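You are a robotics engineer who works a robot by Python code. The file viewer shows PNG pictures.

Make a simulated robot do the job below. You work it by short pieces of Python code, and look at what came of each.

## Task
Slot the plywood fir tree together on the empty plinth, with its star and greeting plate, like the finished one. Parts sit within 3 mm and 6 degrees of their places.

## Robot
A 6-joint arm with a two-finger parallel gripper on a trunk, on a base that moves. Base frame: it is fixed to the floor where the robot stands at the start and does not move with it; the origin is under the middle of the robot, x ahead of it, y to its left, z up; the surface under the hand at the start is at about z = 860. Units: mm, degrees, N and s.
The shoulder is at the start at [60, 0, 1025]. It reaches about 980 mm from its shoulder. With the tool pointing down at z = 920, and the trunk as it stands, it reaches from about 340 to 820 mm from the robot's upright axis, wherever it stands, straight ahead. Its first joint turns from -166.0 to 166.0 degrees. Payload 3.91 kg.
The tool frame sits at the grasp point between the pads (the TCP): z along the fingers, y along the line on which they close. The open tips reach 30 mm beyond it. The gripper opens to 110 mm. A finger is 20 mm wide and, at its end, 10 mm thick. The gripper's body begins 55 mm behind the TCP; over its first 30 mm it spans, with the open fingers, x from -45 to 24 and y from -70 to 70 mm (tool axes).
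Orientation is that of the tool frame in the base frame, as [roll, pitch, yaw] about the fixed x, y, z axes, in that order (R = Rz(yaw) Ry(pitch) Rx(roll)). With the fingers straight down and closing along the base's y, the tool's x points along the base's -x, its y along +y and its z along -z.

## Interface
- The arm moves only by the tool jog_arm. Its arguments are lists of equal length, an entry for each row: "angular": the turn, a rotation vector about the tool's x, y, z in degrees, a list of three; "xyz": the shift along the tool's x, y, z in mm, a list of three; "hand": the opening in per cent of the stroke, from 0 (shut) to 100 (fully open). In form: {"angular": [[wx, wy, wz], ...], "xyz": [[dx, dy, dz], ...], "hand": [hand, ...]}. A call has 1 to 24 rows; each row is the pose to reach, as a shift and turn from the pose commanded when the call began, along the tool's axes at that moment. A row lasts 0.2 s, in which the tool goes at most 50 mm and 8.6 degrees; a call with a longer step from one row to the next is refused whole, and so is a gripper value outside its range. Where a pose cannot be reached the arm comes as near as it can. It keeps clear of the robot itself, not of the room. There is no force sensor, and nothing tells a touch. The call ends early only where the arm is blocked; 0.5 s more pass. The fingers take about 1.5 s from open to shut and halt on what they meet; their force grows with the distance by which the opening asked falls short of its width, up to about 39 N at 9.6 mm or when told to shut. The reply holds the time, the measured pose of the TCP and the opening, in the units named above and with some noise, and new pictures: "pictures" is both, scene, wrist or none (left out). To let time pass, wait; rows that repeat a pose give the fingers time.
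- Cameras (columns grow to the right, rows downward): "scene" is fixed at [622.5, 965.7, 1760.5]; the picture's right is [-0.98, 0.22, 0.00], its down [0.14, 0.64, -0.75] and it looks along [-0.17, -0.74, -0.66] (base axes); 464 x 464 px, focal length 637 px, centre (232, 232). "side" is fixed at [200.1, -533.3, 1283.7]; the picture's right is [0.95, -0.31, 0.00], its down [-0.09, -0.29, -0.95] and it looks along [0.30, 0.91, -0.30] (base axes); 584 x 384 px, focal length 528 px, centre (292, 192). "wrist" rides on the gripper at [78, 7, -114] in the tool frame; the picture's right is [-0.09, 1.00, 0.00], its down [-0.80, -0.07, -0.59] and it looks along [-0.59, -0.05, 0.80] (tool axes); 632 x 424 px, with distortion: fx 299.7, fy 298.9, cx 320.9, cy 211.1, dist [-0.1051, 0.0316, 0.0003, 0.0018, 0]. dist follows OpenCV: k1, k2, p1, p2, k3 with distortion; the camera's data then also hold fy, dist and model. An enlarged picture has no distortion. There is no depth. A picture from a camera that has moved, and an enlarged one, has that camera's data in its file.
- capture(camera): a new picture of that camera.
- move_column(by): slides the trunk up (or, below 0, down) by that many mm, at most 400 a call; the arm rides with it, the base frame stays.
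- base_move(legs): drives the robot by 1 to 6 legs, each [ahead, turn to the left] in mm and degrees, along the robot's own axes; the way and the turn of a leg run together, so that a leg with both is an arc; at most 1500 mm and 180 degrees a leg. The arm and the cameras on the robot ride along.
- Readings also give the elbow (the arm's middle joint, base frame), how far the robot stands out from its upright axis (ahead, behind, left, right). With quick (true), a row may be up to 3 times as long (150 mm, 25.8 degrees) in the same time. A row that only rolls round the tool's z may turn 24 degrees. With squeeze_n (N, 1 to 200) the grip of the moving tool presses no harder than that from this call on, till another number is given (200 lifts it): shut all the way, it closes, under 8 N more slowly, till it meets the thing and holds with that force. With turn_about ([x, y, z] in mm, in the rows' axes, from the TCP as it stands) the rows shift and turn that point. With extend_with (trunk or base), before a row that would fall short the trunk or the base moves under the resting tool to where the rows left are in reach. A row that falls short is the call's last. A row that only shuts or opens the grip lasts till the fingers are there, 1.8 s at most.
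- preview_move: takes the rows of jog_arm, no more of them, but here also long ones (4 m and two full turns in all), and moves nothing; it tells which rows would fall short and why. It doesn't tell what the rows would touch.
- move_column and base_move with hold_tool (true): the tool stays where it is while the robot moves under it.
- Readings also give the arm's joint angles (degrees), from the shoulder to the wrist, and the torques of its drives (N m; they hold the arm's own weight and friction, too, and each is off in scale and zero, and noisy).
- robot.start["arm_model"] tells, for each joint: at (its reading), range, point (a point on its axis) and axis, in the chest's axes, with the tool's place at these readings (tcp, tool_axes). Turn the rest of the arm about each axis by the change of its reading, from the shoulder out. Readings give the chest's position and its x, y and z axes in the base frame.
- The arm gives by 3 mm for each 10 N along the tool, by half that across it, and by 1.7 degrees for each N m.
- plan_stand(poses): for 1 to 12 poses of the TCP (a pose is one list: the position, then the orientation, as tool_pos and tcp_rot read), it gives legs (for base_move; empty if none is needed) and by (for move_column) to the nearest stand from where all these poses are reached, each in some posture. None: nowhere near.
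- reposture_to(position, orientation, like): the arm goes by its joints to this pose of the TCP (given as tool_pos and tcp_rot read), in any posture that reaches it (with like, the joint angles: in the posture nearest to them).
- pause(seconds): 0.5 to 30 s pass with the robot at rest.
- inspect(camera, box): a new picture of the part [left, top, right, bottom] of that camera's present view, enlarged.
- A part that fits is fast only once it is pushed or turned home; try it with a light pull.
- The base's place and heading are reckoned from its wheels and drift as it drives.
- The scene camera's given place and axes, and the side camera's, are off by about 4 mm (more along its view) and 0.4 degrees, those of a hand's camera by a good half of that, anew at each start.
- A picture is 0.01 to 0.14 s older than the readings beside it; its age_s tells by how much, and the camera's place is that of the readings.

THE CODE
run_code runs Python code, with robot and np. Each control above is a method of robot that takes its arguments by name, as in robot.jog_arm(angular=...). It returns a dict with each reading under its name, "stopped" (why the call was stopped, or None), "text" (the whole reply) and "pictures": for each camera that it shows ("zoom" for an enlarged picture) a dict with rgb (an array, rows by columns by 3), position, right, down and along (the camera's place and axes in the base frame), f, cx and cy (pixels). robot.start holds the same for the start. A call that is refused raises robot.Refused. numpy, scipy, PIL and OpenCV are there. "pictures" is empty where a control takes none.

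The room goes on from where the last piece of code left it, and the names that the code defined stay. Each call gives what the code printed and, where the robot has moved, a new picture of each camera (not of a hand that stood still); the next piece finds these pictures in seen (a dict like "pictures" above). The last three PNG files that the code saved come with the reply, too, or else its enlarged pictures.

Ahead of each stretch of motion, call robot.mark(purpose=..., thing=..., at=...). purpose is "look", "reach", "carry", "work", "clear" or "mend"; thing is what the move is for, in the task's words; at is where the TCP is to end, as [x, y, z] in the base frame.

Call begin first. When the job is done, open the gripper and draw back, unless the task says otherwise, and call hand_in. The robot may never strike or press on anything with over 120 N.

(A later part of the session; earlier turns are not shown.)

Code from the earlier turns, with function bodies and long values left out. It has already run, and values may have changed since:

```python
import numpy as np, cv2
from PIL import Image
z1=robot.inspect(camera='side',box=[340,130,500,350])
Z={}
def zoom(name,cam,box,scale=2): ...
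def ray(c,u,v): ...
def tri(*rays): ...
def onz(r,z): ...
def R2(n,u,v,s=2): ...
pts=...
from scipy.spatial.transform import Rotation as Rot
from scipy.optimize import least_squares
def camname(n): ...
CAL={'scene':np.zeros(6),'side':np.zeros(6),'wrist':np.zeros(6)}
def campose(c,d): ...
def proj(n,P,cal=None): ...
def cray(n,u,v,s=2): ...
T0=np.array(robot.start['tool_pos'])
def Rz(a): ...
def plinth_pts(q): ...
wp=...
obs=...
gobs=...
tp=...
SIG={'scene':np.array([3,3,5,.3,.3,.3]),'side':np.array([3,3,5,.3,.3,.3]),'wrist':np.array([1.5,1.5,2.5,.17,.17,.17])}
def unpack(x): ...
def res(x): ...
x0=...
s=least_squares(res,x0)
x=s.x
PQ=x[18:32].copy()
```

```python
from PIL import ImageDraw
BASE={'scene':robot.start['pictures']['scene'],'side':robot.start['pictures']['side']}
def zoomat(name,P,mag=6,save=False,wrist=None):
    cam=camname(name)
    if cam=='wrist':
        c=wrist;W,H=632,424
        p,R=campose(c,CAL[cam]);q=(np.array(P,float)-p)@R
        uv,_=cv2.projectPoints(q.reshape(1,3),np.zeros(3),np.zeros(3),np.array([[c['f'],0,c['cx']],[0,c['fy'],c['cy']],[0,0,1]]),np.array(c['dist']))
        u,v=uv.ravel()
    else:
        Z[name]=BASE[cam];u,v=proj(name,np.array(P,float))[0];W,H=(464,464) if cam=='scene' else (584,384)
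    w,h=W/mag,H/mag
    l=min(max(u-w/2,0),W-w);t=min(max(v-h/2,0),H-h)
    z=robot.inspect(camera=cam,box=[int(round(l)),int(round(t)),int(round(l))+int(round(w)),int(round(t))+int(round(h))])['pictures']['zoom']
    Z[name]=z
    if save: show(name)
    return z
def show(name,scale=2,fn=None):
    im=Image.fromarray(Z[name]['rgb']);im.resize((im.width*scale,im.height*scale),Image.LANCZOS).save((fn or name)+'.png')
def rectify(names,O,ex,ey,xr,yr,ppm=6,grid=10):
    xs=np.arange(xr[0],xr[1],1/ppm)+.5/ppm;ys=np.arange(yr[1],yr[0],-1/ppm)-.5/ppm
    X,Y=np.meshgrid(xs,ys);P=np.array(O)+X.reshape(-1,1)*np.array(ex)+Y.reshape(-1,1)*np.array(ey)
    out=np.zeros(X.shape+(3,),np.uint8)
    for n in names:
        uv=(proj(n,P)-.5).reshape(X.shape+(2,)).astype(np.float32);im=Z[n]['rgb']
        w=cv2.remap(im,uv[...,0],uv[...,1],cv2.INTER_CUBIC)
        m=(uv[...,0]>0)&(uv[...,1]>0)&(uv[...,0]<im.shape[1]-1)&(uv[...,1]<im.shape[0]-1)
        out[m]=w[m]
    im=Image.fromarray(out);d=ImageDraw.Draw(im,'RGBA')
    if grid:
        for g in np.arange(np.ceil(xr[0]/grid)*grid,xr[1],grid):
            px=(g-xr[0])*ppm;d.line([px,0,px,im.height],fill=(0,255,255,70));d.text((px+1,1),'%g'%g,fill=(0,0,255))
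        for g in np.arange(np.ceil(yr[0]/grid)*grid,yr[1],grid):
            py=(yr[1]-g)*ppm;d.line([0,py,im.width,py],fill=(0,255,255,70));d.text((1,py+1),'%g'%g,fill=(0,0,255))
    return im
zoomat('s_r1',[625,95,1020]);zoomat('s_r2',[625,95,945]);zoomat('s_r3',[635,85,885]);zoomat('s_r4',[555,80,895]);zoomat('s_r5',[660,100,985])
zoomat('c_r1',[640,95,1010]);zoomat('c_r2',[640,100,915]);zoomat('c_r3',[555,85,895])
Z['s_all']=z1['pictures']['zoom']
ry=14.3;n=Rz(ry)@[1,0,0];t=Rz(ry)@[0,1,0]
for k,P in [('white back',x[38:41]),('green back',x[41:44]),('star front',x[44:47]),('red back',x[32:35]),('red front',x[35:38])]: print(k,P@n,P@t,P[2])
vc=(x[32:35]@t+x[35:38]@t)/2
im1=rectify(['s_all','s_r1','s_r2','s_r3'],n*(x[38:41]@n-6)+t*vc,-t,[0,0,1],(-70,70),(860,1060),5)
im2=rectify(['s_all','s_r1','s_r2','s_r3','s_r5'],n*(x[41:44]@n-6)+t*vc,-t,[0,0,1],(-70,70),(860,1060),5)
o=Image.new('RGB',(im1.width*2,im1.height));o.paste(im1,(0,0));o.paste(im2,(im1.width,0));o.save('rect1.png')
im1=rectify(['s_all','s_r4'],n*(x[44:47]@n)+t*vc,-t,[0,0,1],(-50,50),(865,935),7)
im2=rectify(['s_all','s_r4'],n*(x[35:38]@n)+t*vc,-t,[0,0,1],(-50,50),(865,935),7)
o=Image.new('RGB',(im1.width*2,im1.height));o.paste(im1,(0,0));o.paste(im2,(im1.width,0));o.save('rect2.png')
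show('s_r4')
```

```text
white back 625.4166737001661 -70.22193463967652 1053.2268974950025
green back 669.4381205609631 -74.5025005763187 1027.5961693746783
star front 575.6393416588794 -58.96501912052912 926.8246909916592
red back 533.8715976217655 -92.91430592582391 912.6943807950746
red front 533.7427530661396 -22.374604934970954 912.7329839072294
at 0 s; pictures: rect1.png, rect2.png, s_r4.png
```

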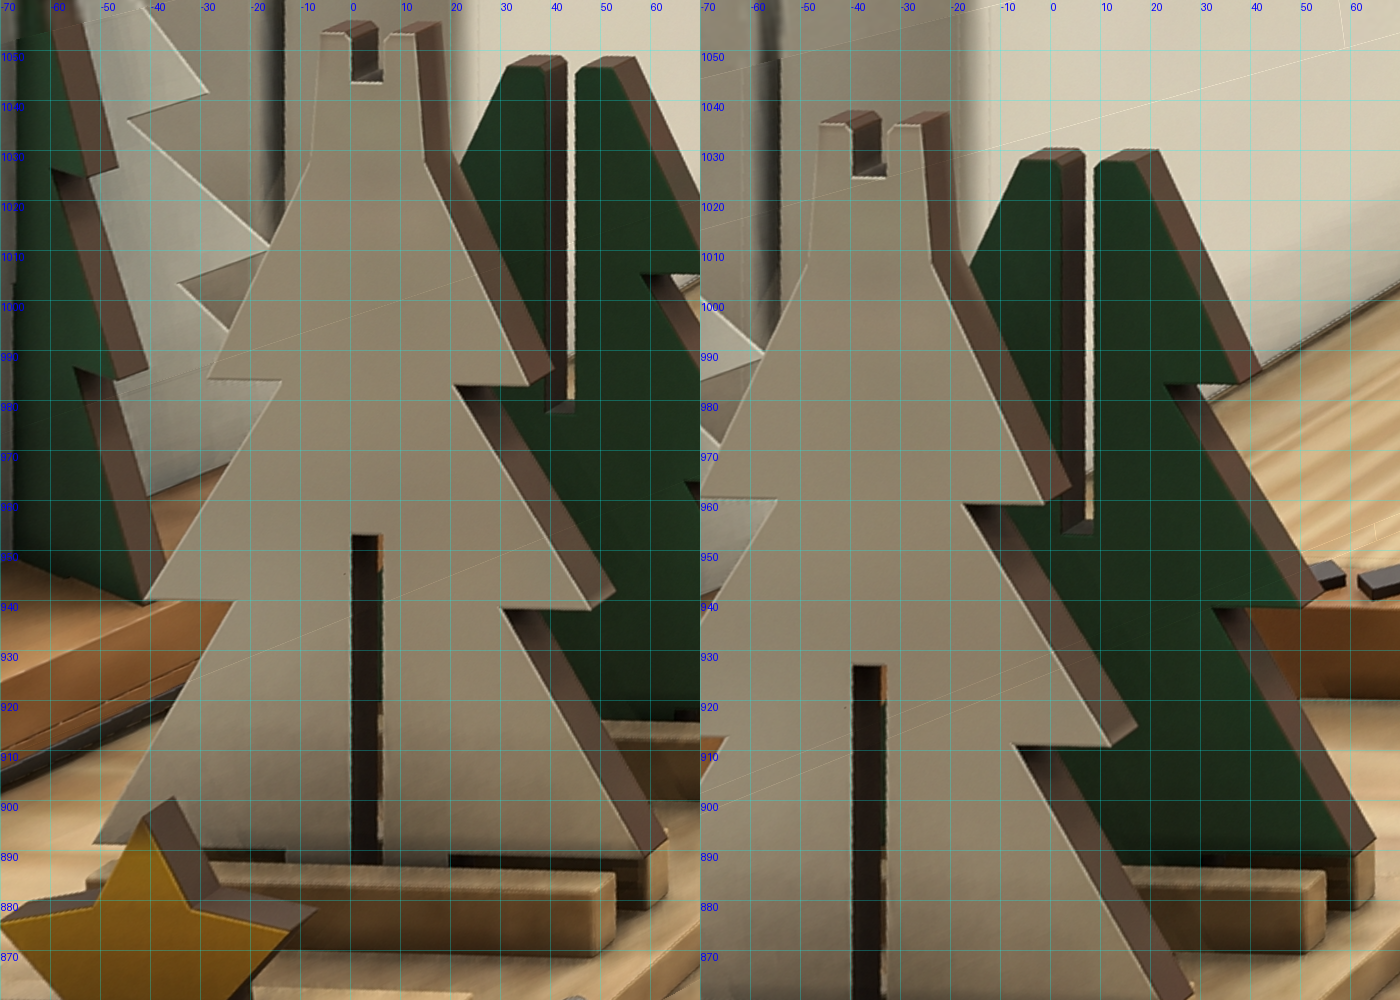

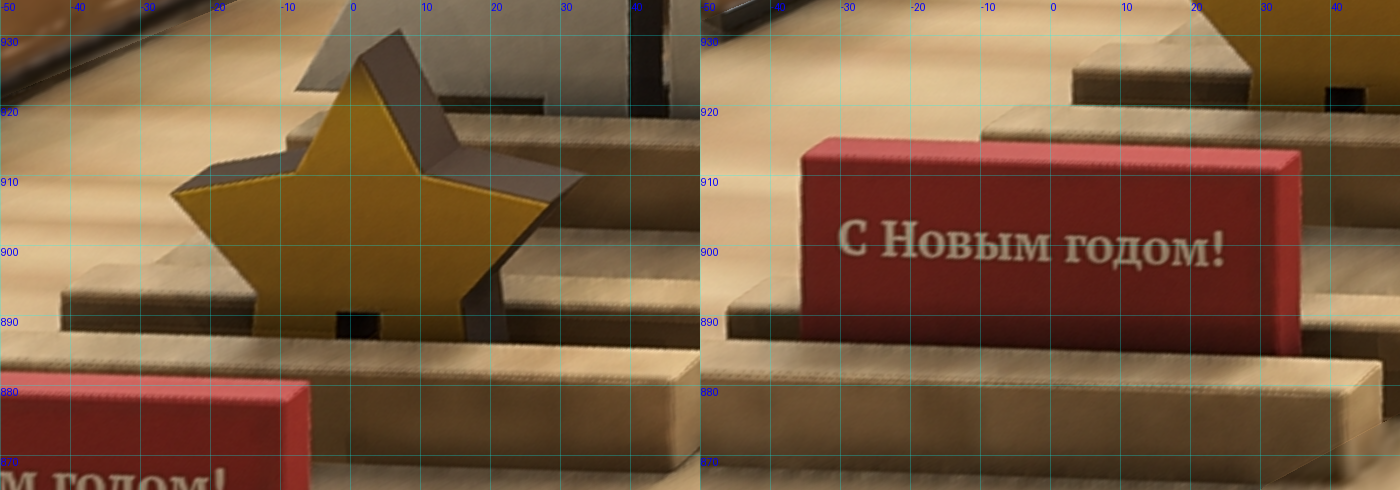

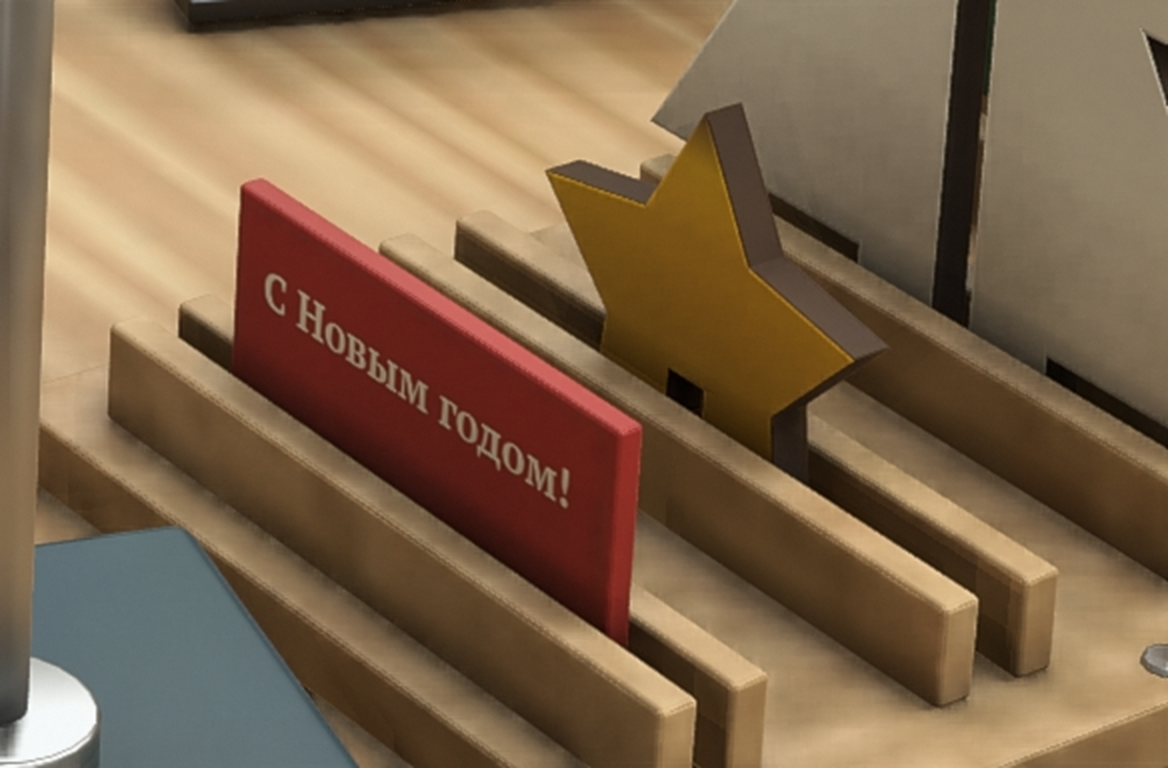

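```python
from scipy.ndimage import map_coordinates, gaussian_filter
PAR={};PRI={}
def setp(k,v,s=None):
    PAR[k]=float(v)
    if s is not None: PRI[k]=(float(v),s)
for c in CAL:
    for i in range(6): PAR[f'{c}{i}']=CAL[c][i];PRI[f'{c}{i}']=(0,SIG[c][i])
PLK=['pl_'+k for k in 'x y z yaw u0 u1 hv gl gw wl ww pu pl pw'.split()]
for k,v in zip(PLK,PQ): setp(k,v,5)
for k,v in dict(t=6,y1=55.3,y2=26.5,z2=49,y3=44.7,y4=17.5,z4=94,y5=32.2,y6=11.5,z6=138,y7=9.5,z7=163.3,sw=6.4,nz=153.5,wsz=63,gsz=63.5,wtab=16.5,gtab=25,th=18,ch=1.3,tch=1.5).items(): setp('T_'+k,v,1.5)
for k,v in dict(t=6,z0=36.5,y1=9,z1=20,y2=27,z2=16.5,y3=14.7,z3=2,y4=16.7,z4=-18,sw=6.4).items(): setp('S_'+k,v,1.5)
for k,v in dict(t=4,w=35,h=40).items(): setp('R_'+k,v,1)
def mirror(h): return np.array(h+[(-a,b) for a,b in h[::-1]],float)
def profile(o,P):
    g=lambda k:P['T_'+k]
    if o in('green','white'):
        side=[(g('y1'),0),(g('y2'),g('z2')),(g('y3'),g('z2')),(g('y4'),g('z4')),(g('y5'),g('z4')),(g('y6'),g('z6'))]
        s=g('sw')/2;c=g('ch');th=g('th');tc=g('tch')
        if o=='green':
            return mirror([(g('gtab')-tc,-th),(g('gtab'),-th+tc),(g('gtab'),0)]+side+[(s+c,g('z6')),(s,g('z6')-c),(s,g('gsz'))]),g('t')
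        return mirror([(s,g('wsz')),(s,-th+c),(s+c,-th),(g('wtab')-tc,-th),(g('wtab'),-th+tc),(g('wtab'),0)]+side+[(g('y7'),g('z7')),(s+c,g('z7')),(s,g('z7')-c),(s,g('nz'))]),g('t')
    if o=='star':
        g=lambda k:P['S_'+k];s=g('sw')/2
        return mirror([(s,0),(s,g('z4')+1.3),(s+1.3,g('z4')),(g('y4'),g('z4')),(g('y3'),g('z3')),(g('y2'),g('z2')),(g('y1'),g('z1')),(0.01,g('z0'))]),g('t')
    if o=='plate':
        return mirror([(P['R_w'],-P['R_h']),(P['R_w'],0)]),P['R_t']
POSEK=['x','y','z','rx','ry','rz']
def setpose(key,v,s=(5,5,5,3,3,5)):
    for k,a,b in zip(POSEK,v,s): setp(key+'_'+k,a,b)
def getpose(key,P=None):
    P=P or PAR;v=[P[key+'_'+k] for k in POSEK]
    return np.array(v[:3]),Rz(v[5])@Rot.from_euler('xy',v[3:5],degrees=True).as_matrix()
def pv(key): return np.array([PAR[key+'_'+k] for k in POSEK])
def segs(key,P):
    o=key.split('.')[0]
    if o=='plinth':
        q=plinth_pts([P[k] for k in PLK]);S=[]
        for loop in (['A','B','C','D'],['p1','p2','p3','p4'],['g1','i1','w1','w2','i2','g2','g3','i3','w3','w4','i4','g4']):
            S+=[(q[a],q[b]) for a,b in zip(loop,loop[1:]+loop[:1])]
        return np.array(S)
    pr,t=profile(o,P);p,R=getpose(key,P)
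    F=np.c_[np.full(len(pr),-t/2),pr]@R.T+p;B=np.c_[np.full(len(pr),t/2),pr]@R.T+p
    return np.concatenate([np.stack([F,np.roll(F,-1,0)],1),np.stack([B,np.roll(B,-1,0)],1),np.stack([F,B],1)])
def prism(key): 
    pr,t=profile(key.split('.')[0],PAR);return (pr,t)+getpose(key)
def boxprism(c,R,size): return (mirror([(size[1]/2,-size[2]/2),(size[1]/2,size[2]/2)]),size[0],np.array(c,float),R)
def occluded(X,C,pm,shrink=0.15):
    pr,t,p,R=pm;a=(X-p)@R;c=(C-p)@R;d=c-a;h=t/2-shrink
    with np.errstate(all='ignore'):
        s1=(-h-a[:,0])/d[:,0];s2=(h-a[:,0])/d[:,0]
    lo=np.clip(np.minimum(s1,s2),0,1);hi=np.clip(np.maximum(s1,s2),0,1)
    L=np.linalg.norm(d,axis=1)
    ok=hi>lo
    mn=pr.min(0)-1;k=10;sz=((pr.max(0)+1-mn)*k).astype(int)
    m=np.zeros((sz[1],sz[0]),np.uint8);cv2.fillPoly(m,[np.round((pr-mn)*k*16-8).astype(np.int32)],1,shift=4)
    if shrink>0: m=cv2.erode(m,np.ones((3,3),np.uint8),iterations=2)
    out=np.zeros(len(X),bool)
    for f in np.r_[np.linspace(0,1,60),np.linspace(0,.05,10)]:
        s=lo+(hi-lo)*f;q=((a[:,1:]+d[:,1:]*s[:,None]-mn)*k).astype(int)
        ins=ok&(q[:,0]>=0)&(q[:,1]>=0)&(q[:,0]<sz[0])&(q[:,1]<sz[1])
        out[ins]|=m[q[ins,1],q[ins,0]]>0
    return out
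WG={}   # wrist picture name -> key of its own small pose correction
def cpose(n,P):
    cam=camname(n);d=np.array([P[f'{cam}{i}'] for i in range(6)])
    if n in WG: d=d+np.array([P[f'{WG[n]}{i}'] for i in range(6)])
    return campose(Z[n],d)
def pj(n,X,P,cp=None):
    c=Z[n];p,R=cp or cpose(n,P);q=(np.atleast_2d(X)-p)@R
    return np.c_[c['cx']+c['f']*q[:,0]/q[:,2],c['cy']+c['f']*q[:,1]/q[:,2]]
def samples(n,key,occ,step=4,margin=2.5):
    S=segs(key,PAR);cp=cpose(n,PAR);a=pj(n,S[:,0],PAR,cp);b=pj(n,S[:,1],PAR,cp);I=[];F=[]
    for i in range(len(S)):
        L=np.linalg.norm(b[i]-a[i])
        if L<2*margin+1 or L>1e4: continue
        m=max(1,int((L-2*margin)/step));f=(margin+(np.arange(m)+.5)*(L-2*margin)/m)/L
        I+=[i]*m;F+=list(f)
    I=np.array(I,int);F=np.array(F)
    if not len(I): return I,F,np.zeros((0,2)),np.zeros((0,2))
    X=S[I,0]+(S[I,1]-S[I,0])*F[:,None];uv=pj(n,X,PAR,cp);H,W=Z[n]['rgb'].shape[:2]
    ok=(uv[:,0]>6)&(uv[:,1]>6)&(uv[:,0]<W-6)&(uv[:,1]<H-6)
    I,F,X,uv=I[ok],F[ok],X[ok],uv[ok]
    vis=np.ones(len(I),bool)
    if len(I):
        for pm in occ: vis&=~occluded(X,cp[0],pm)
    d=(b-a)[I];d/=np.linalg.norm(d,axis=1)[:,None];N=np.c_[-d[:,1],d[:,0]]
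    return I[vis],F[vis],uv[vis],N[vis]
_G={}
def findedges(n,uv,N,rng,thr=4):
    k=id(Z[n]['rgb'])
    if k not in _G: _G[k]=(Z[n]['rgb'],[gaussian_filter(Z[n]['rgb'][...,c].astype(float),0.7) for c in range(3)])
    im=_G[k][1];s=np.arange(-rng-1,rng+1.01,.25);T=np.c_[N[:,1],-N[:,0]]
    g=0
    prof=np.zeros((len(uv),len(s),3))
    for tt in (-1.5,-.5,.5,1.5):
        Q=uv[:,None]+N[:,None]*s[None,:,None]+T[:,None]*tt-.5
        prof+=np.stack([map_coordinates(im[c],[Q[...,1],Q[...,0]],order=1,mode='nearest') for c in range(3)],-1)/4
    g=np.linalg.norm(prof[:,4:]-prof[:,:-4],axis=2)/np.sqrt(3);ss=s[2:-2]
    g=gaussian_filter(g,(0,1.5))
    pk=np.zeros_like(g,bool);pk[:,1:-1]=(g[:,1:-1]>=g[:,:-2])&(g[:,1:-1]>g[:,2:])
    sc=np.where(pk,g*np.exp(-.5*(ss/(rng*.7))**2),0);j=np.clip(sc.argmax(1),1,len(ss)-2);r=np.arange(len(uv))
    y0,y1,y2=g[r,j-1],g[r,j],g[r,j+1];off=ss[j]+.25*np.clip(.5*(y0-y2)/(y0-2*y1+y2-1e-9),-1,1)
    ok=(sc.max(1)>0)&(y1>thr)
    return uv+N*off[:,None],ok
def measure(views,rng):
    M=[]
    for n,keys,occ in views:
        oc=[prism(o) if isinstance(o,str) else o for o in occ]
        for key in keys:
            I,F,uv,N=samples(n,key,oc)
            if not len(I): continue
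            e,ok=findedges(n,uv,N,rng)
            if ok.any(): M.append((n,key,I[ok],F[ok],e[ok],N[ok]))
    return M
def eres(M,P):
    r=[];SC={};CP={}
    for n,key,I,F,e,N in M:
        if key not in SC: SC[key]=segs(key,P)
        if n not in CP: CP[n]=cpose(n,P)
        S=SC[key];a=pj(n,S[:,0],P,CP[n])[I];b=pj(n,S[:,1],P,CP[n])[I];d=b-a
        r.append((d[:,0]*(e-a)[:,1]-d[:,1]*(e-a)[:,0])/np.linalg.norm(d,axis=1))
    return r
def fit(views,free,rngs=(6,4,2.5,2),extra=None,sig=1.0,verbose=True):
    for rng in rngs:
        M=measure(views,rng);cs=max(.4,rng/5)
        def f(x):
            P=dict(PAR);P.update(zip(free,x));r=np.concatenate(eres(M,P))
            r=np.sign(r)*cs*np.sqrt(np.log1p((r/cs)**2))/sig
            pr=[(P[k]-PRI[k][0])/PRI[k][1] for k in free if k in PRI]
            return np.r_[r,pr,extra(P) if extra else []]
        x0=np.array([PAR[k] for k in free])
        s=least_squares(lambda d:f(x0+d),np.zeros(len(free)),max_nfev=12,diff_step=None,x_scale='jac');PAR.update(zip(free,x0+s.x))
    for c in CAL: CAL[c]=np.array([PAR[f'{c}{i}'] for i in range(6)])
    sd=dict(zip(free,np.sqrt(np.diag(np.linalg.pinv(s.jac.T@s.jac)))))
    if verbose:
        print('; '.join('%s/%s n%d m%.2f'%(m[0],m[1],len(r),np.median(abs(r))) for m,r in zip(M,eres(M,PAR))))
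    return sd
def overlay(view,scale=2,fn=None,crop=None):
    n,keys,occ=view;im=Image.fromarray(Z[n]['rgb']);im=im.resize((im.width*scale,im.height*scale),Image.LANCZOS);d=ImageDraw.Draw(im)
    oc=[prism(o) if isinstance(o,str) else o for o in occ]
    for key in keys:
        I,F,uv,N=samples(n,key,oc,step=3,margin=.3)
        for u,v in uv*scale: d.ellipse([u-1.2,v-1.2,u+.2,v+.2],fill=(0,255,255))
    if crop: im=im.crop(crop)
    if fn: im.save(fn+'.png')
    return im
def pk(key,ks=POSEK): return [key+'_'+k for k in ks]
def camk(c): return [f'{c}{i}' for i in range(6)]
# initial poses in the rack
for nm,pp in [('c_rack',[(899,724),(35,578)])]:
    pass
a=onz(cray('s_r4',112,326),886.5);b=onz(cray('s_r4',668,716),886.5);print(a,b,np.degrees(np.arctan2(*(a-b)[:2][::-1]))-90)
a=onz(cray('c_rack',617,391),886.5);b=onz(cray('c_rack',778,683),886.5);print(a,b,np.degrees(np.arctan2(*(b-a)[:2][::-1]))-90)
print(tri(cray('s_r4',668,716),cray('c_rack',690,375)))
```

```text
[513.25 125.93 886.5 ] [535.74  23.74 886.5 ] 12.414258928417013
[550.27  27.03 886.5 ] [528.8  129.49 886.5 ] 11.837111739601298
(array([534.  ,  24.01, 886.26]), [np.float64(1.720158012968378), np.float64(1.7201580129682432)])
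at 0 s; pictures: none, as the robot has not moved
```

```python
ry=11.8;Rr=Rz(ry);n=Rr[:,0];t=Rr[:,1];ez=np.array([0,0,1.])
pw=x[38:41]-n*3+t*9.5;pg=x[41:44]-n*3+t*11.5;ps=x[44:47]+n*3;pr_=(x[32:35]+x[35:38])/2
for k,p in zip('wgsr',(pw,pg,ps,pr_)): print(k,p@n,p@t,p[2])
setpose('white',[pw[0],pw[1],890,0,0,ry]);setpose('green',[pg[0],pg[1],889.8,0,0,ry]);setpose('star',[ps[0],ps[1],890.3,0,0,ry]);setpose('plate',[pr_[0],pr_[1],912.7,0,0,ry])
def mkrails():
    out=[]
    for k,h in (('white',3),('green',3),('star',3),('plate',2)):
        p=getpose(k)[0]
        for sg in(-1,1): out.append(boxprism(np.r_[p[:2],875]+n*sg*(h+.7+2.5),Rr,(5.6,108,26)))
    return out
rails=mkrails()
parts=['green','white','star','plate']
occR=parts+rails
zoomat('c_p1',[420,190,889]);zoomat('s_p1',[420,190,885]);zoomat('w_p1',[415,188,889],mag=5,wrist=robot.start['pictures']['wrist'])
VR=[(k,parts,occR) for k in ('s_r1','s_r2','s_r3','s_r4','s_r5','c_r1','c_r2','c_r3')]
VP=[(k,['plinth'],[]) for k in ('c_plinth','s_pl','w_pl','c_p1','s_p1','w_p1')]
sd=fit(VR,sum([pk(k) for k in parts],[]),rngs=(8,5,3))
for k in parts: print(k,pv(k))
ims=[overlay(VR[i]) for i in (0,3)]
o=Image.new('RGB',(1168,1536));o.paste(ims[0],(0,0));o.paste(ims[1],(0,768));o.save('o1.png')
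ims=[overlay(VR[i]) for i in (5,7)]
o=Image.new('RGB',(928*2,928));o.paste(ims[0],(0,0));o.paste(ims[1],(928,0));o.save('o2.png')
```

```text
w 624.8844533763835 -33.37480676293879 1053.2268974950025
g 669.050717237856 -33.73111000630135 1027.5961693746783
s 580.6634785668778 -33.799862061359185 926.8246909916592
r 535.8135250258931 -34.30524872206953 912.713682351152
s_r1/green n349 m0.79; s_r1/white n295 m0.36; s_r2/green n310 m0.85; s_r2/white n493 m0.46; s_r2/star n88 m0.34; s_r3/green n134 m0.73; s_r3/white n325 m0.32; s_r3/star n175 m0.43; s_r3/plate n73 m0.61; s_r4/green n1 m2.18; s_r4/white n158 m0.32; s_r4/star n169 m0.41; s_r4/plate n185 m0.51; s_r5/green n426 m0.78; s_r5/white n332 m0.46; c_r1/green n302 m0.17; c_r1/white n329 m0.56; c_r1/star n28 m0.34; c_r2/green n406 m0.15; c_r2/white n367 m0.55; c_r2/star n92 m0.19; c_r3/white n331 m0.45; c_r3/star n113 m0.22; c_r3/plate n117 m0.53
green [661.93 102.78 889.9   -0.56   0.09  12.38]
white [619.09  95.81 890.02   0.27  -0.24  13.43]
star [574.89  85.22 890.62  -0.06   0.2   12.44]
plate [531.64  75.8  912.91   0.05   0.43  12.13]
at 0 s; pictures: o1.png, o2.png
```

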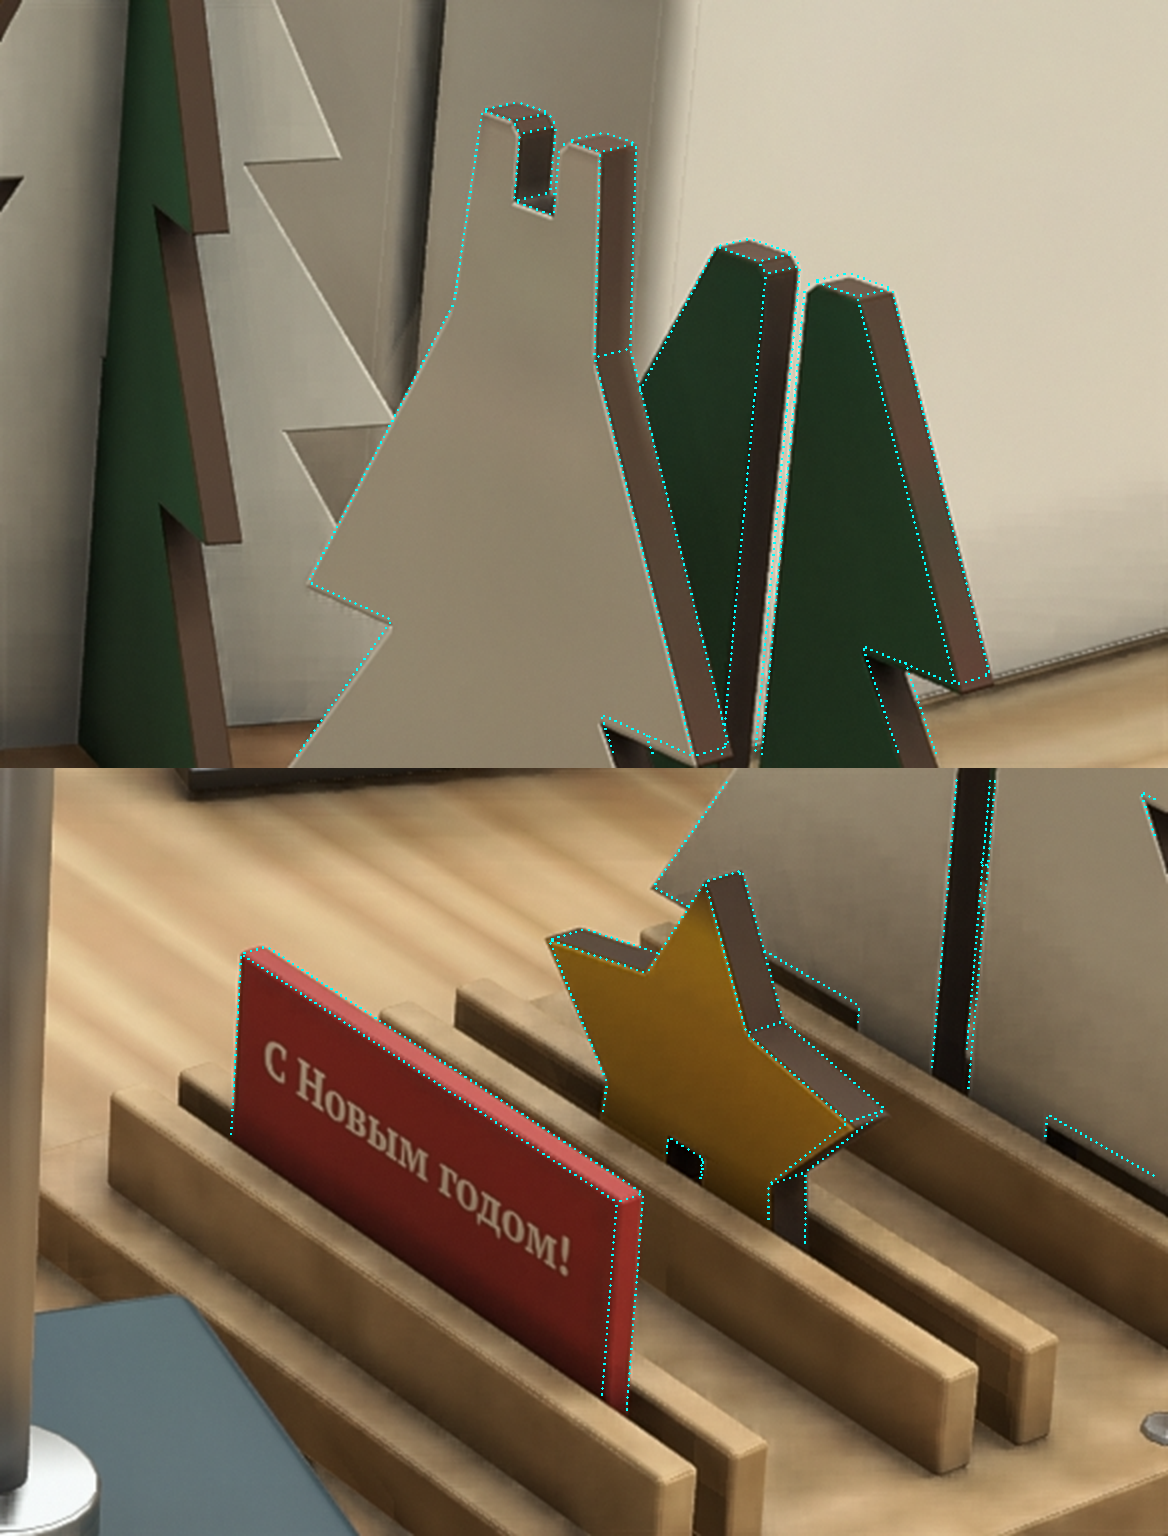

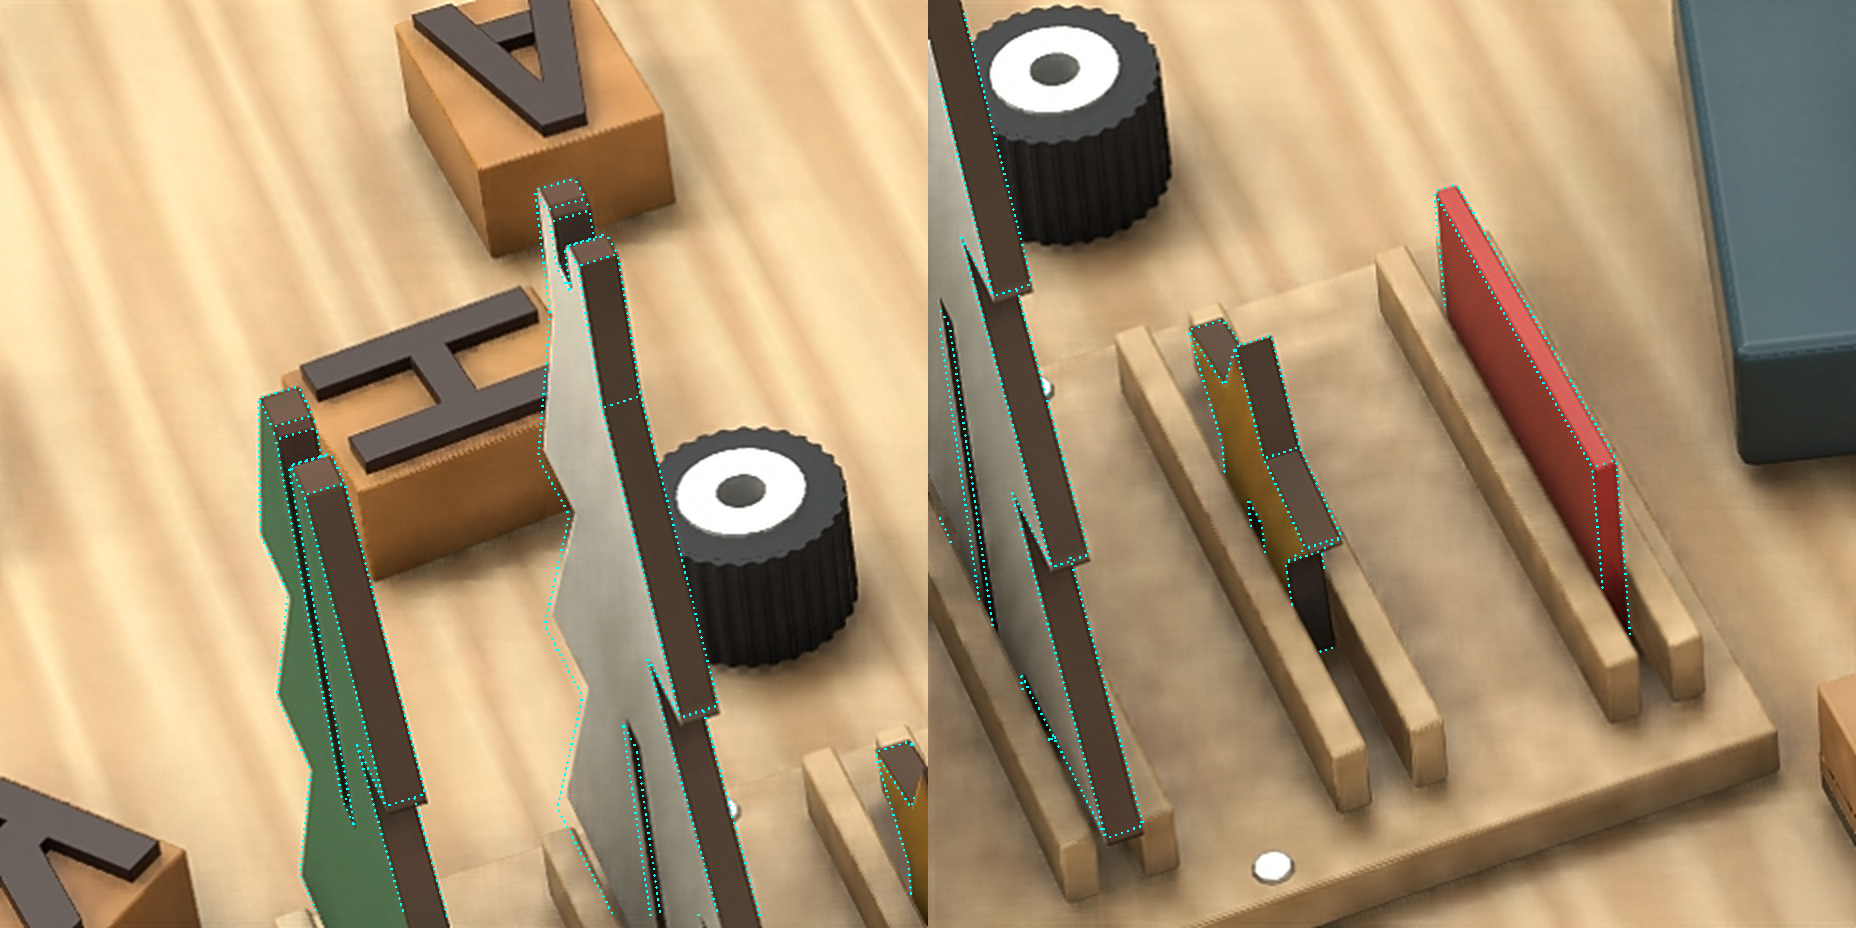

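```python
for k in parts:
    PRI[k+'_rx']=(0,0.1);PRI[k+'_ry']=(0,1.5)
TK=[k for k in PAR if k.startswith('T_') and k not in('T_th','T_tch')];SK=[k for k in PAR if k.startswith('S_') and k!='S_z4'];RK=['R_t','R_w']
GOBS=[(n_,T0+np.array(o),np.array(uv)/2,1.5) for n_,o,uv in gobs]
def gextra(P):
    return np.concatenate([(pj(n_,X,P)[0]-uv)/s_ for n_,X,uv,s_ in GOBS])
free=sum([pk(k) for k in parts],[])+TK+SK+RK+PLK+camk('scene')+camk('side')+camk('wrist')
import time;t0=time.time()
sd=fit(VR+VP,free,rngs=(6,4,3,2),extra=gextra,sig=1.0)
print(time.time()-t0)
for k in parts: print(k,pv(k),[round(sd[j],2) for j in pk(k)])
print({k:round(PAR[k],2) for k in TK+SK+RK+PLK});print(CAL);print(gextra(PAR))
print({k:round(sd[k],2) for k in PLK})
ims=[overlay(VR[i]) for i in (0,2)]
o=Image.new('RGB',(1168,1536));o.paste(ims[0],(0,0));o.paste(ims[1],(0,768));o.save('o1.png')
ims=[overlay(VP[i]) for i in (4,5)]
o=Image.new('RGB',(1264,1616));o.paste(ims[0],(0,0));o.paste(ims[1],(0,768));o.save('o2.png')
```

```text
s_r1/green n353 m0.36; s_r1/white n297 m0.14; s_r2/green n325 m0.35; s_r2/white n493 m0.15; s_r2/star n89 m0.10; s_r3/green n140 m0.33; s_r3/white n350 m0.15; s_r3/star n175 m0.10; s_r3/plate n71 m0.26; s_r4/green n1 m1.51; s_r4/white n153 m0.21; s_r4/star n169 m0.08; s_r4/plate n182 m0.11; s_r5/green n437 m0.37; s_r5/white n345 m0.14; c_r1/green n307 m0.17; c_r1/white n345 m0.11; c_r1/star n29 m0.10; c_r2/green n426 m0.18; c_r2/white n402 m0.13; c_r2/star n96 m0.07; c_r3/white n358 m0.11; c_r3/star n118 m0.14; c_r3/plate n109 m0.10; c_plinth/plinth n389 m0.07; s_pl/plinth n347 m0.09; w_pl/plinth n421 m0.11; c_p1/plinth n449 m0.10; s_p1/plinth n495 m0.08; w_p1/plinth n514 m0.11
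68.35393571853638
green [661.27 102.69 889.68  -0.07  -0.02  12.13] [np.float64(0.86), np.float64(0.73), np.float64(0.68), np.float64(0.04), np.float64(0.04), np.float64(0.09)]
white [617.88  93.59 889.76  -0.01  -0.05  12.13] [np.float64(0.77), np.float64(0.7), np.float64(0.68), np.float64(0.03), np.float64(0.03), np.float64(0.09)]
star [574.48  84.3  890.91  -0.02   0.    12.13] [np.float64(0.69), np.float64(0.68), np.float64(0.69), np.float64(0.06), np.float64(0.1), np.float64(0.12)]
plate [531.06  75.01 913.2   -0.03   0.01  12.21] [np.float64(0.61), np.float64(0.66), np.float64(0.63), np.float64(0.07), np.float64(0.22), np.float64(0.12)]
{'T_t': np.float64(5.82), 'T_y1': np.float64(57.17), 'T_y2': np.float64(27.72), 'T_z2': np.float64(49.38), 'T_y3': np.float64(46.39), 'T_y4': np.float64(17.87), 'T_z4': np.float64(93.74), 'T_y5': np.float64(33.62), 'T_y6': np.float64(11.85), 'T_z6': np.float64(138.25), 'T_y7': np.float64(9.78), 'T_z7': np.float64(163.87), 'T_sw': np.float64(6.65), 'T_nz': np.float64(154.05), 'T_wsz': np.float64(63.35), 'T_gsz': np.float64(63.44), 'T_wtab': np.float64(16.86), 'T_gtab': np.float64(25.43), 'T_ch': np.float64(1.53), 'S_t': np.float64(5.87), 'S_z0': np.float64(36.55), 'S_y1': np.float64(9.23), 'S_z1': np.float64(19.84), 'S_y2': np.float64(28.07), 'S_z2': np.float64(16.18), 'S_y3': np.float64(14.94), 'S_z3': np.float64(2.14), 'S_y4': np.float64(17.65), 'S_sw': np.float64(6.27), 'R_t': np.float64(3.5), 'R_w': np.float64(35.08), 'pl_x': np.float64(434.95), 'pl_y': np.float64(190.27), 'pl_z': np.float64(889.28), 'pl_yaw': np.float64(11.32), 'pl_u0': np.float64(-86.59), 'pl_u1': np.float64(51.0), 'pl_hv': np.float64(60.93), 'pl_gl': np.float64(52.51), 'pl_gw': np.float64(7.0), 'pl_wl': np.float64(34.81), 'pl_ww': np.float64(6.91), 'pl_pu': np.float64(-70.97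), 'pl_pl': np.float64(72.25), 'pl_pw': np.float64(5.2)}
{'scene': array([-0.61, -2.97,  4.65, -0.06, -0.35,  0.13]), 'side': array([-5.33, -1.3 ,  3.02,  0.01, -0.03, -0.02]), 'wrist': array([ 2.42,  0.46, -0.41, -0.12, -0.22, -0.31])}
[ 1.21  0.63 -0.53  0.79 -1.41 -0.21  0.66 -0.76 -0.22 -1.37 -0.42 -1.05  0.24  0.11]
{'pl_x': np.float64(0.37), 'pl_y': np.float64(0.44), 'pl_z': np.float64(0.67), 'pl_yaw': np.float64(0.09), 'pl_u0': np.float64(0.2), 'pl_u1': np.float64(0.12), 'pl_hv': np.float64(0.14), 'pl_gl': np.float64(0.21), 'pl_gw': np.float64(0.05), 'pl_wl': np.float64(0.17), 'pl_ww': np.float64(0.08), 'pl_pu': np.float64(0.16), 'pl_pl': np.float64(0.27), 'pl_pw': np.float64(0.03)}
at 0 s; pictures: o1.png, o2.png
```

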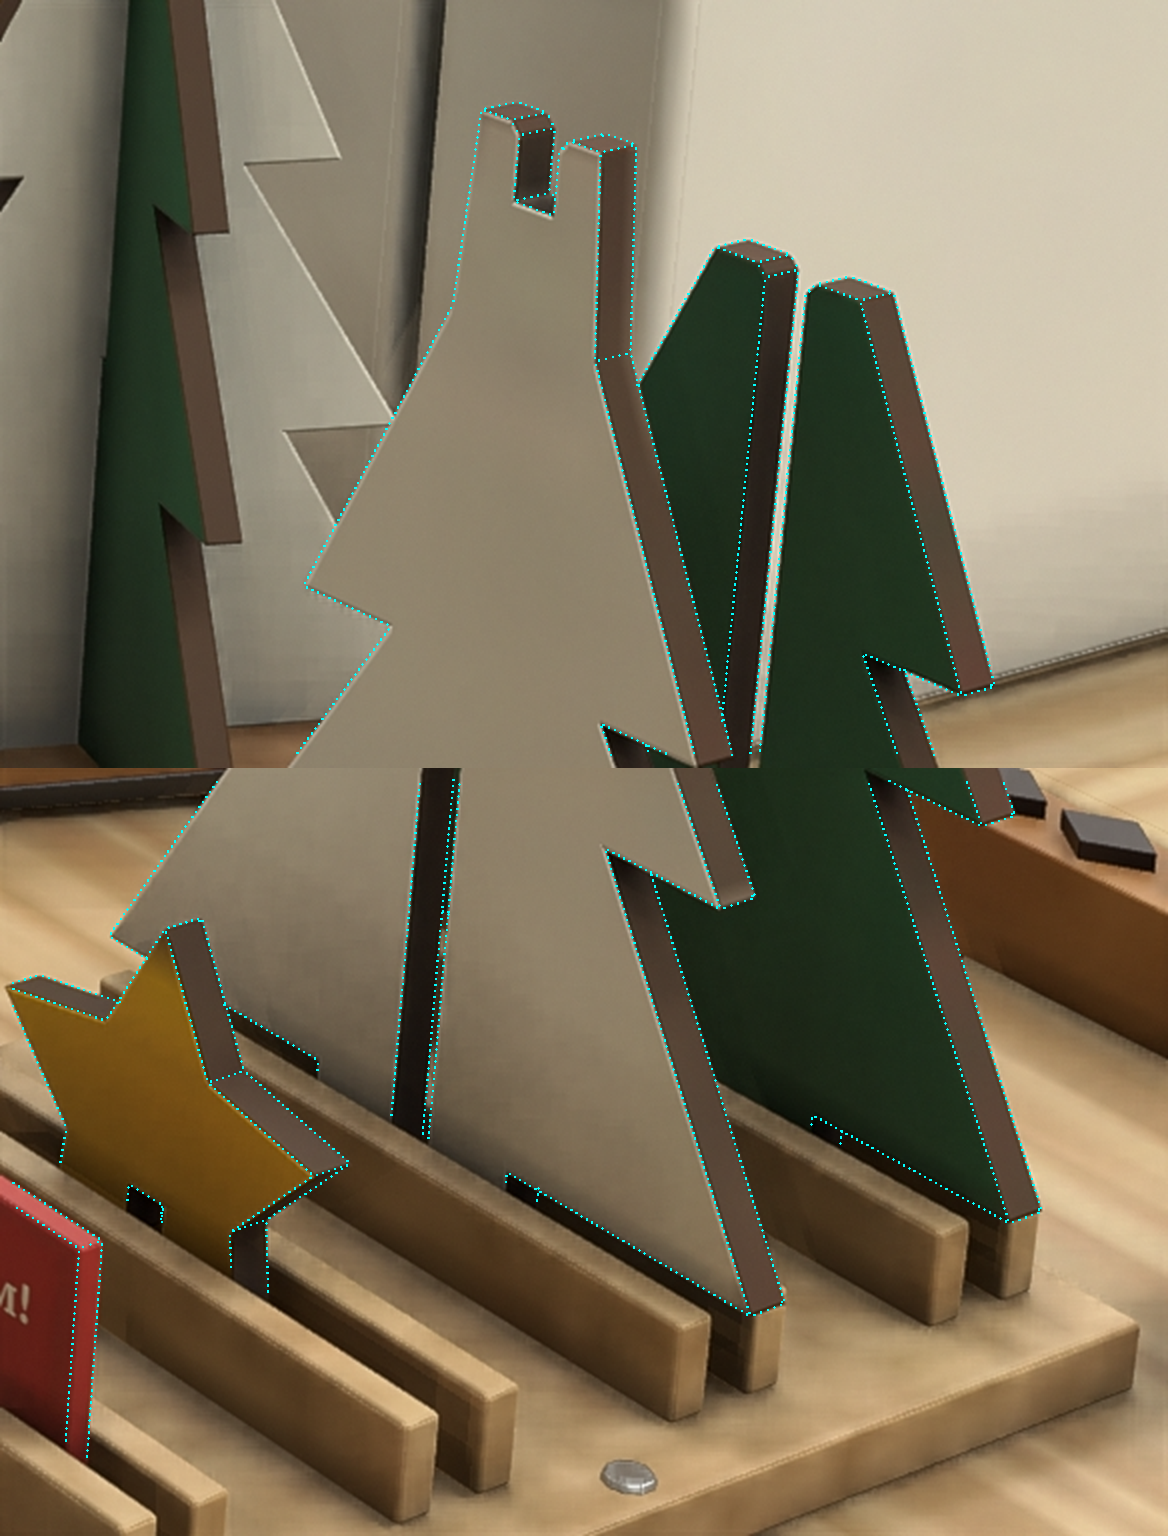

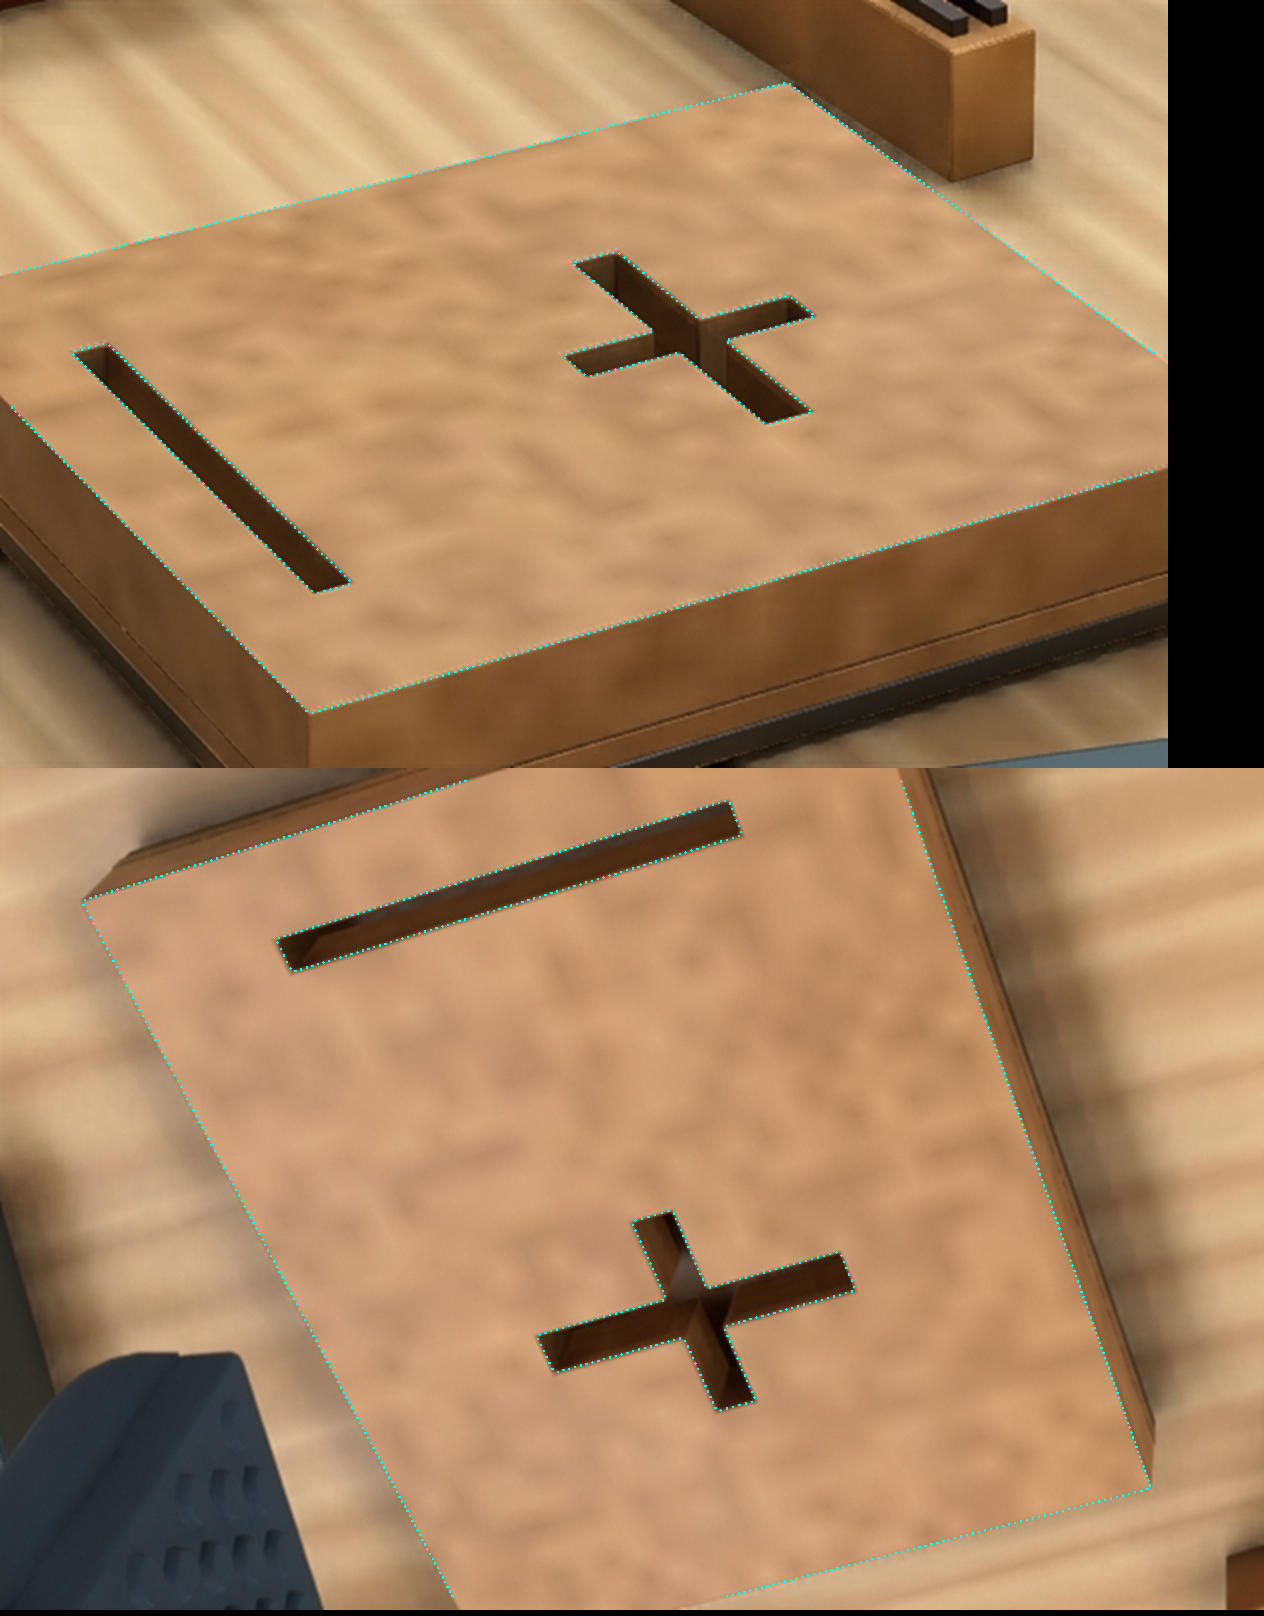

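```python
a=tri(cray('s_top',340,71),cray('c_model',226,51));print('model star tip',a)
cor=[tri(cray('c_model',709,389),cray('s_bot',103,33))];print('model plinth corner',cor)
zoomat('s_m1',[a[0][0],a[0][1],1025]);zoomat('s_m2',[a[0][0]-30,a[0][1],925]);zoomat('c_m1',[a[0][0],a[0][1],1020]);zoomat('c_m2',[a[0][0]-30,a[0][1],920])
b=onz(cray('c_model',709,389),889.3);c=onz(cray('c_model',713,812),889.3);d=onz(cray('c_model',94,855),889.3);print(b,c,d)
my=np.degrees(np.arctan2(*(d-c)[:2][::-1]));print(my)
mx,myy=a[0][:2];Rm=Rz(my)
setpose('green.m',[mx,myy,890,0,0,my]);setpose('white.m',[mx,myy,890,0,0,my+90]);setpose('star.m',[mx,myy,a[0][2]-36.55,0,0,my])
pp=np.array([mx,myy,0])+Rm@[-71,0,0];setpose('plate.m',[pp[0],pp[1],915,0,0,my])
mp=['green.m','white.m','star.m','plate.m']
mpl=boxprism(np.array([mx,myy,877.3])+Rm@[-17.8,0,0],Rm,(137.6,121.8,24))
VM=[(k,mp,mp+parts+[mpl]) for k in ('s_m1','s_m2','c_m1','c_m2')]
sd=fit(VM,sum([pk(k) for k in mp],[]),rngs=(10,6,4,2))
for k in mp: print(k,pv(k))
ims=[overlay(VM[i]) for i in (0,1)]
o=Image.new('RGB',(1168,1536));o.paste(ims[0],(0,0));o.paste(ims[1],(0,768));o.save('o1.png')
Z['s_0']=BASE['side'];Z['c_0']=BASE['scene']
print('spindle top',tri(cray('s_0',348.5,240,1),cray('c_0',215.5,191,1)))
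print('rack floor',tri(cray('s_bot',759,557),cray('c_rack',382,482)))
print('table under plinth',tri(cray('c_plinth',625,141),cray('s_pl',187,286,1)))
o_,d_=cray('s_pl',187,339,1);A=plinth_pts([PAR[k] for k in PLK])['A'];print(o_+d_*np.linalg.norm((A-o_)[:2])/np.linalg.norm(d_[:2]))
print('sign top',tri(cray('s_0',366,104,1),cray('c_0',102,369,1)))
```

```text
model star tip (array([ 672.17,  286.69, 1079.96]), [np.float64(0.35509239748984395), np.float64(0.3550923974898096)])
model plinth corner [(array([578.27, 238.57, 888.97]), [np.float64(0.06601244203073592), np.float64(0.06601244203100926)])]
[578.34 238.81 889.3 ] [594.97 358.9  889.3 ] [730.92 339.57 889.3 ]
-8.094447206614522
s_m1/green.m n145 m0.30; s_m1/white.m n239 m0.48; s_m1/star.m n141 m0.29; s_m2/green.m n232 m0.40; s_m2/white.m n341 m0.37; s_m2/plate.m n104 m0.17; c_m1/green.m n171 m0.25; c_m1/white.m n463 m0.41; c_m1/star.m n164 m0.16; c_m2/green.m n233 m0.29; c_m2/white.m n338 m0.08; c_m2/star.m n28 m0.13; c_m2/plate.m n135 m0.21
green.m [672.19 286.12 889.83  -0.01  -0.03  -7.73]
white.m [672.48 286.59 889.78  -0.09   0.02  82.46]
star.m [ 672.08  285.95 1043.57   -0.52   -0.06   -8.11]
plate.m [602.02 295.61 913.31  -0.13   0.78  -7.88]
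spindle top (array([ 448.96,   21.04, 1029.76]), [np.float64(0.047061483117560934), np.float64(0.04706148311779155)])
rack floor (array([607.64,  31.76, 874.9 ]), [np.float64(0.2691439636950419), np.float64(0.2691439636953948)])
table under plinth (array([361.92, 113.95, 889.14]), [np.float64(0.19038228539775606), np.float64(0.1903822853978246)])
[361.65 113.61 866.91]
sign top (array([ 678.09,  460.58, 1125.2 ]), [np.float64(1.5405615464679736), np.float64(1.540561546468059)])
at 0 s; pictures: o1.png
```

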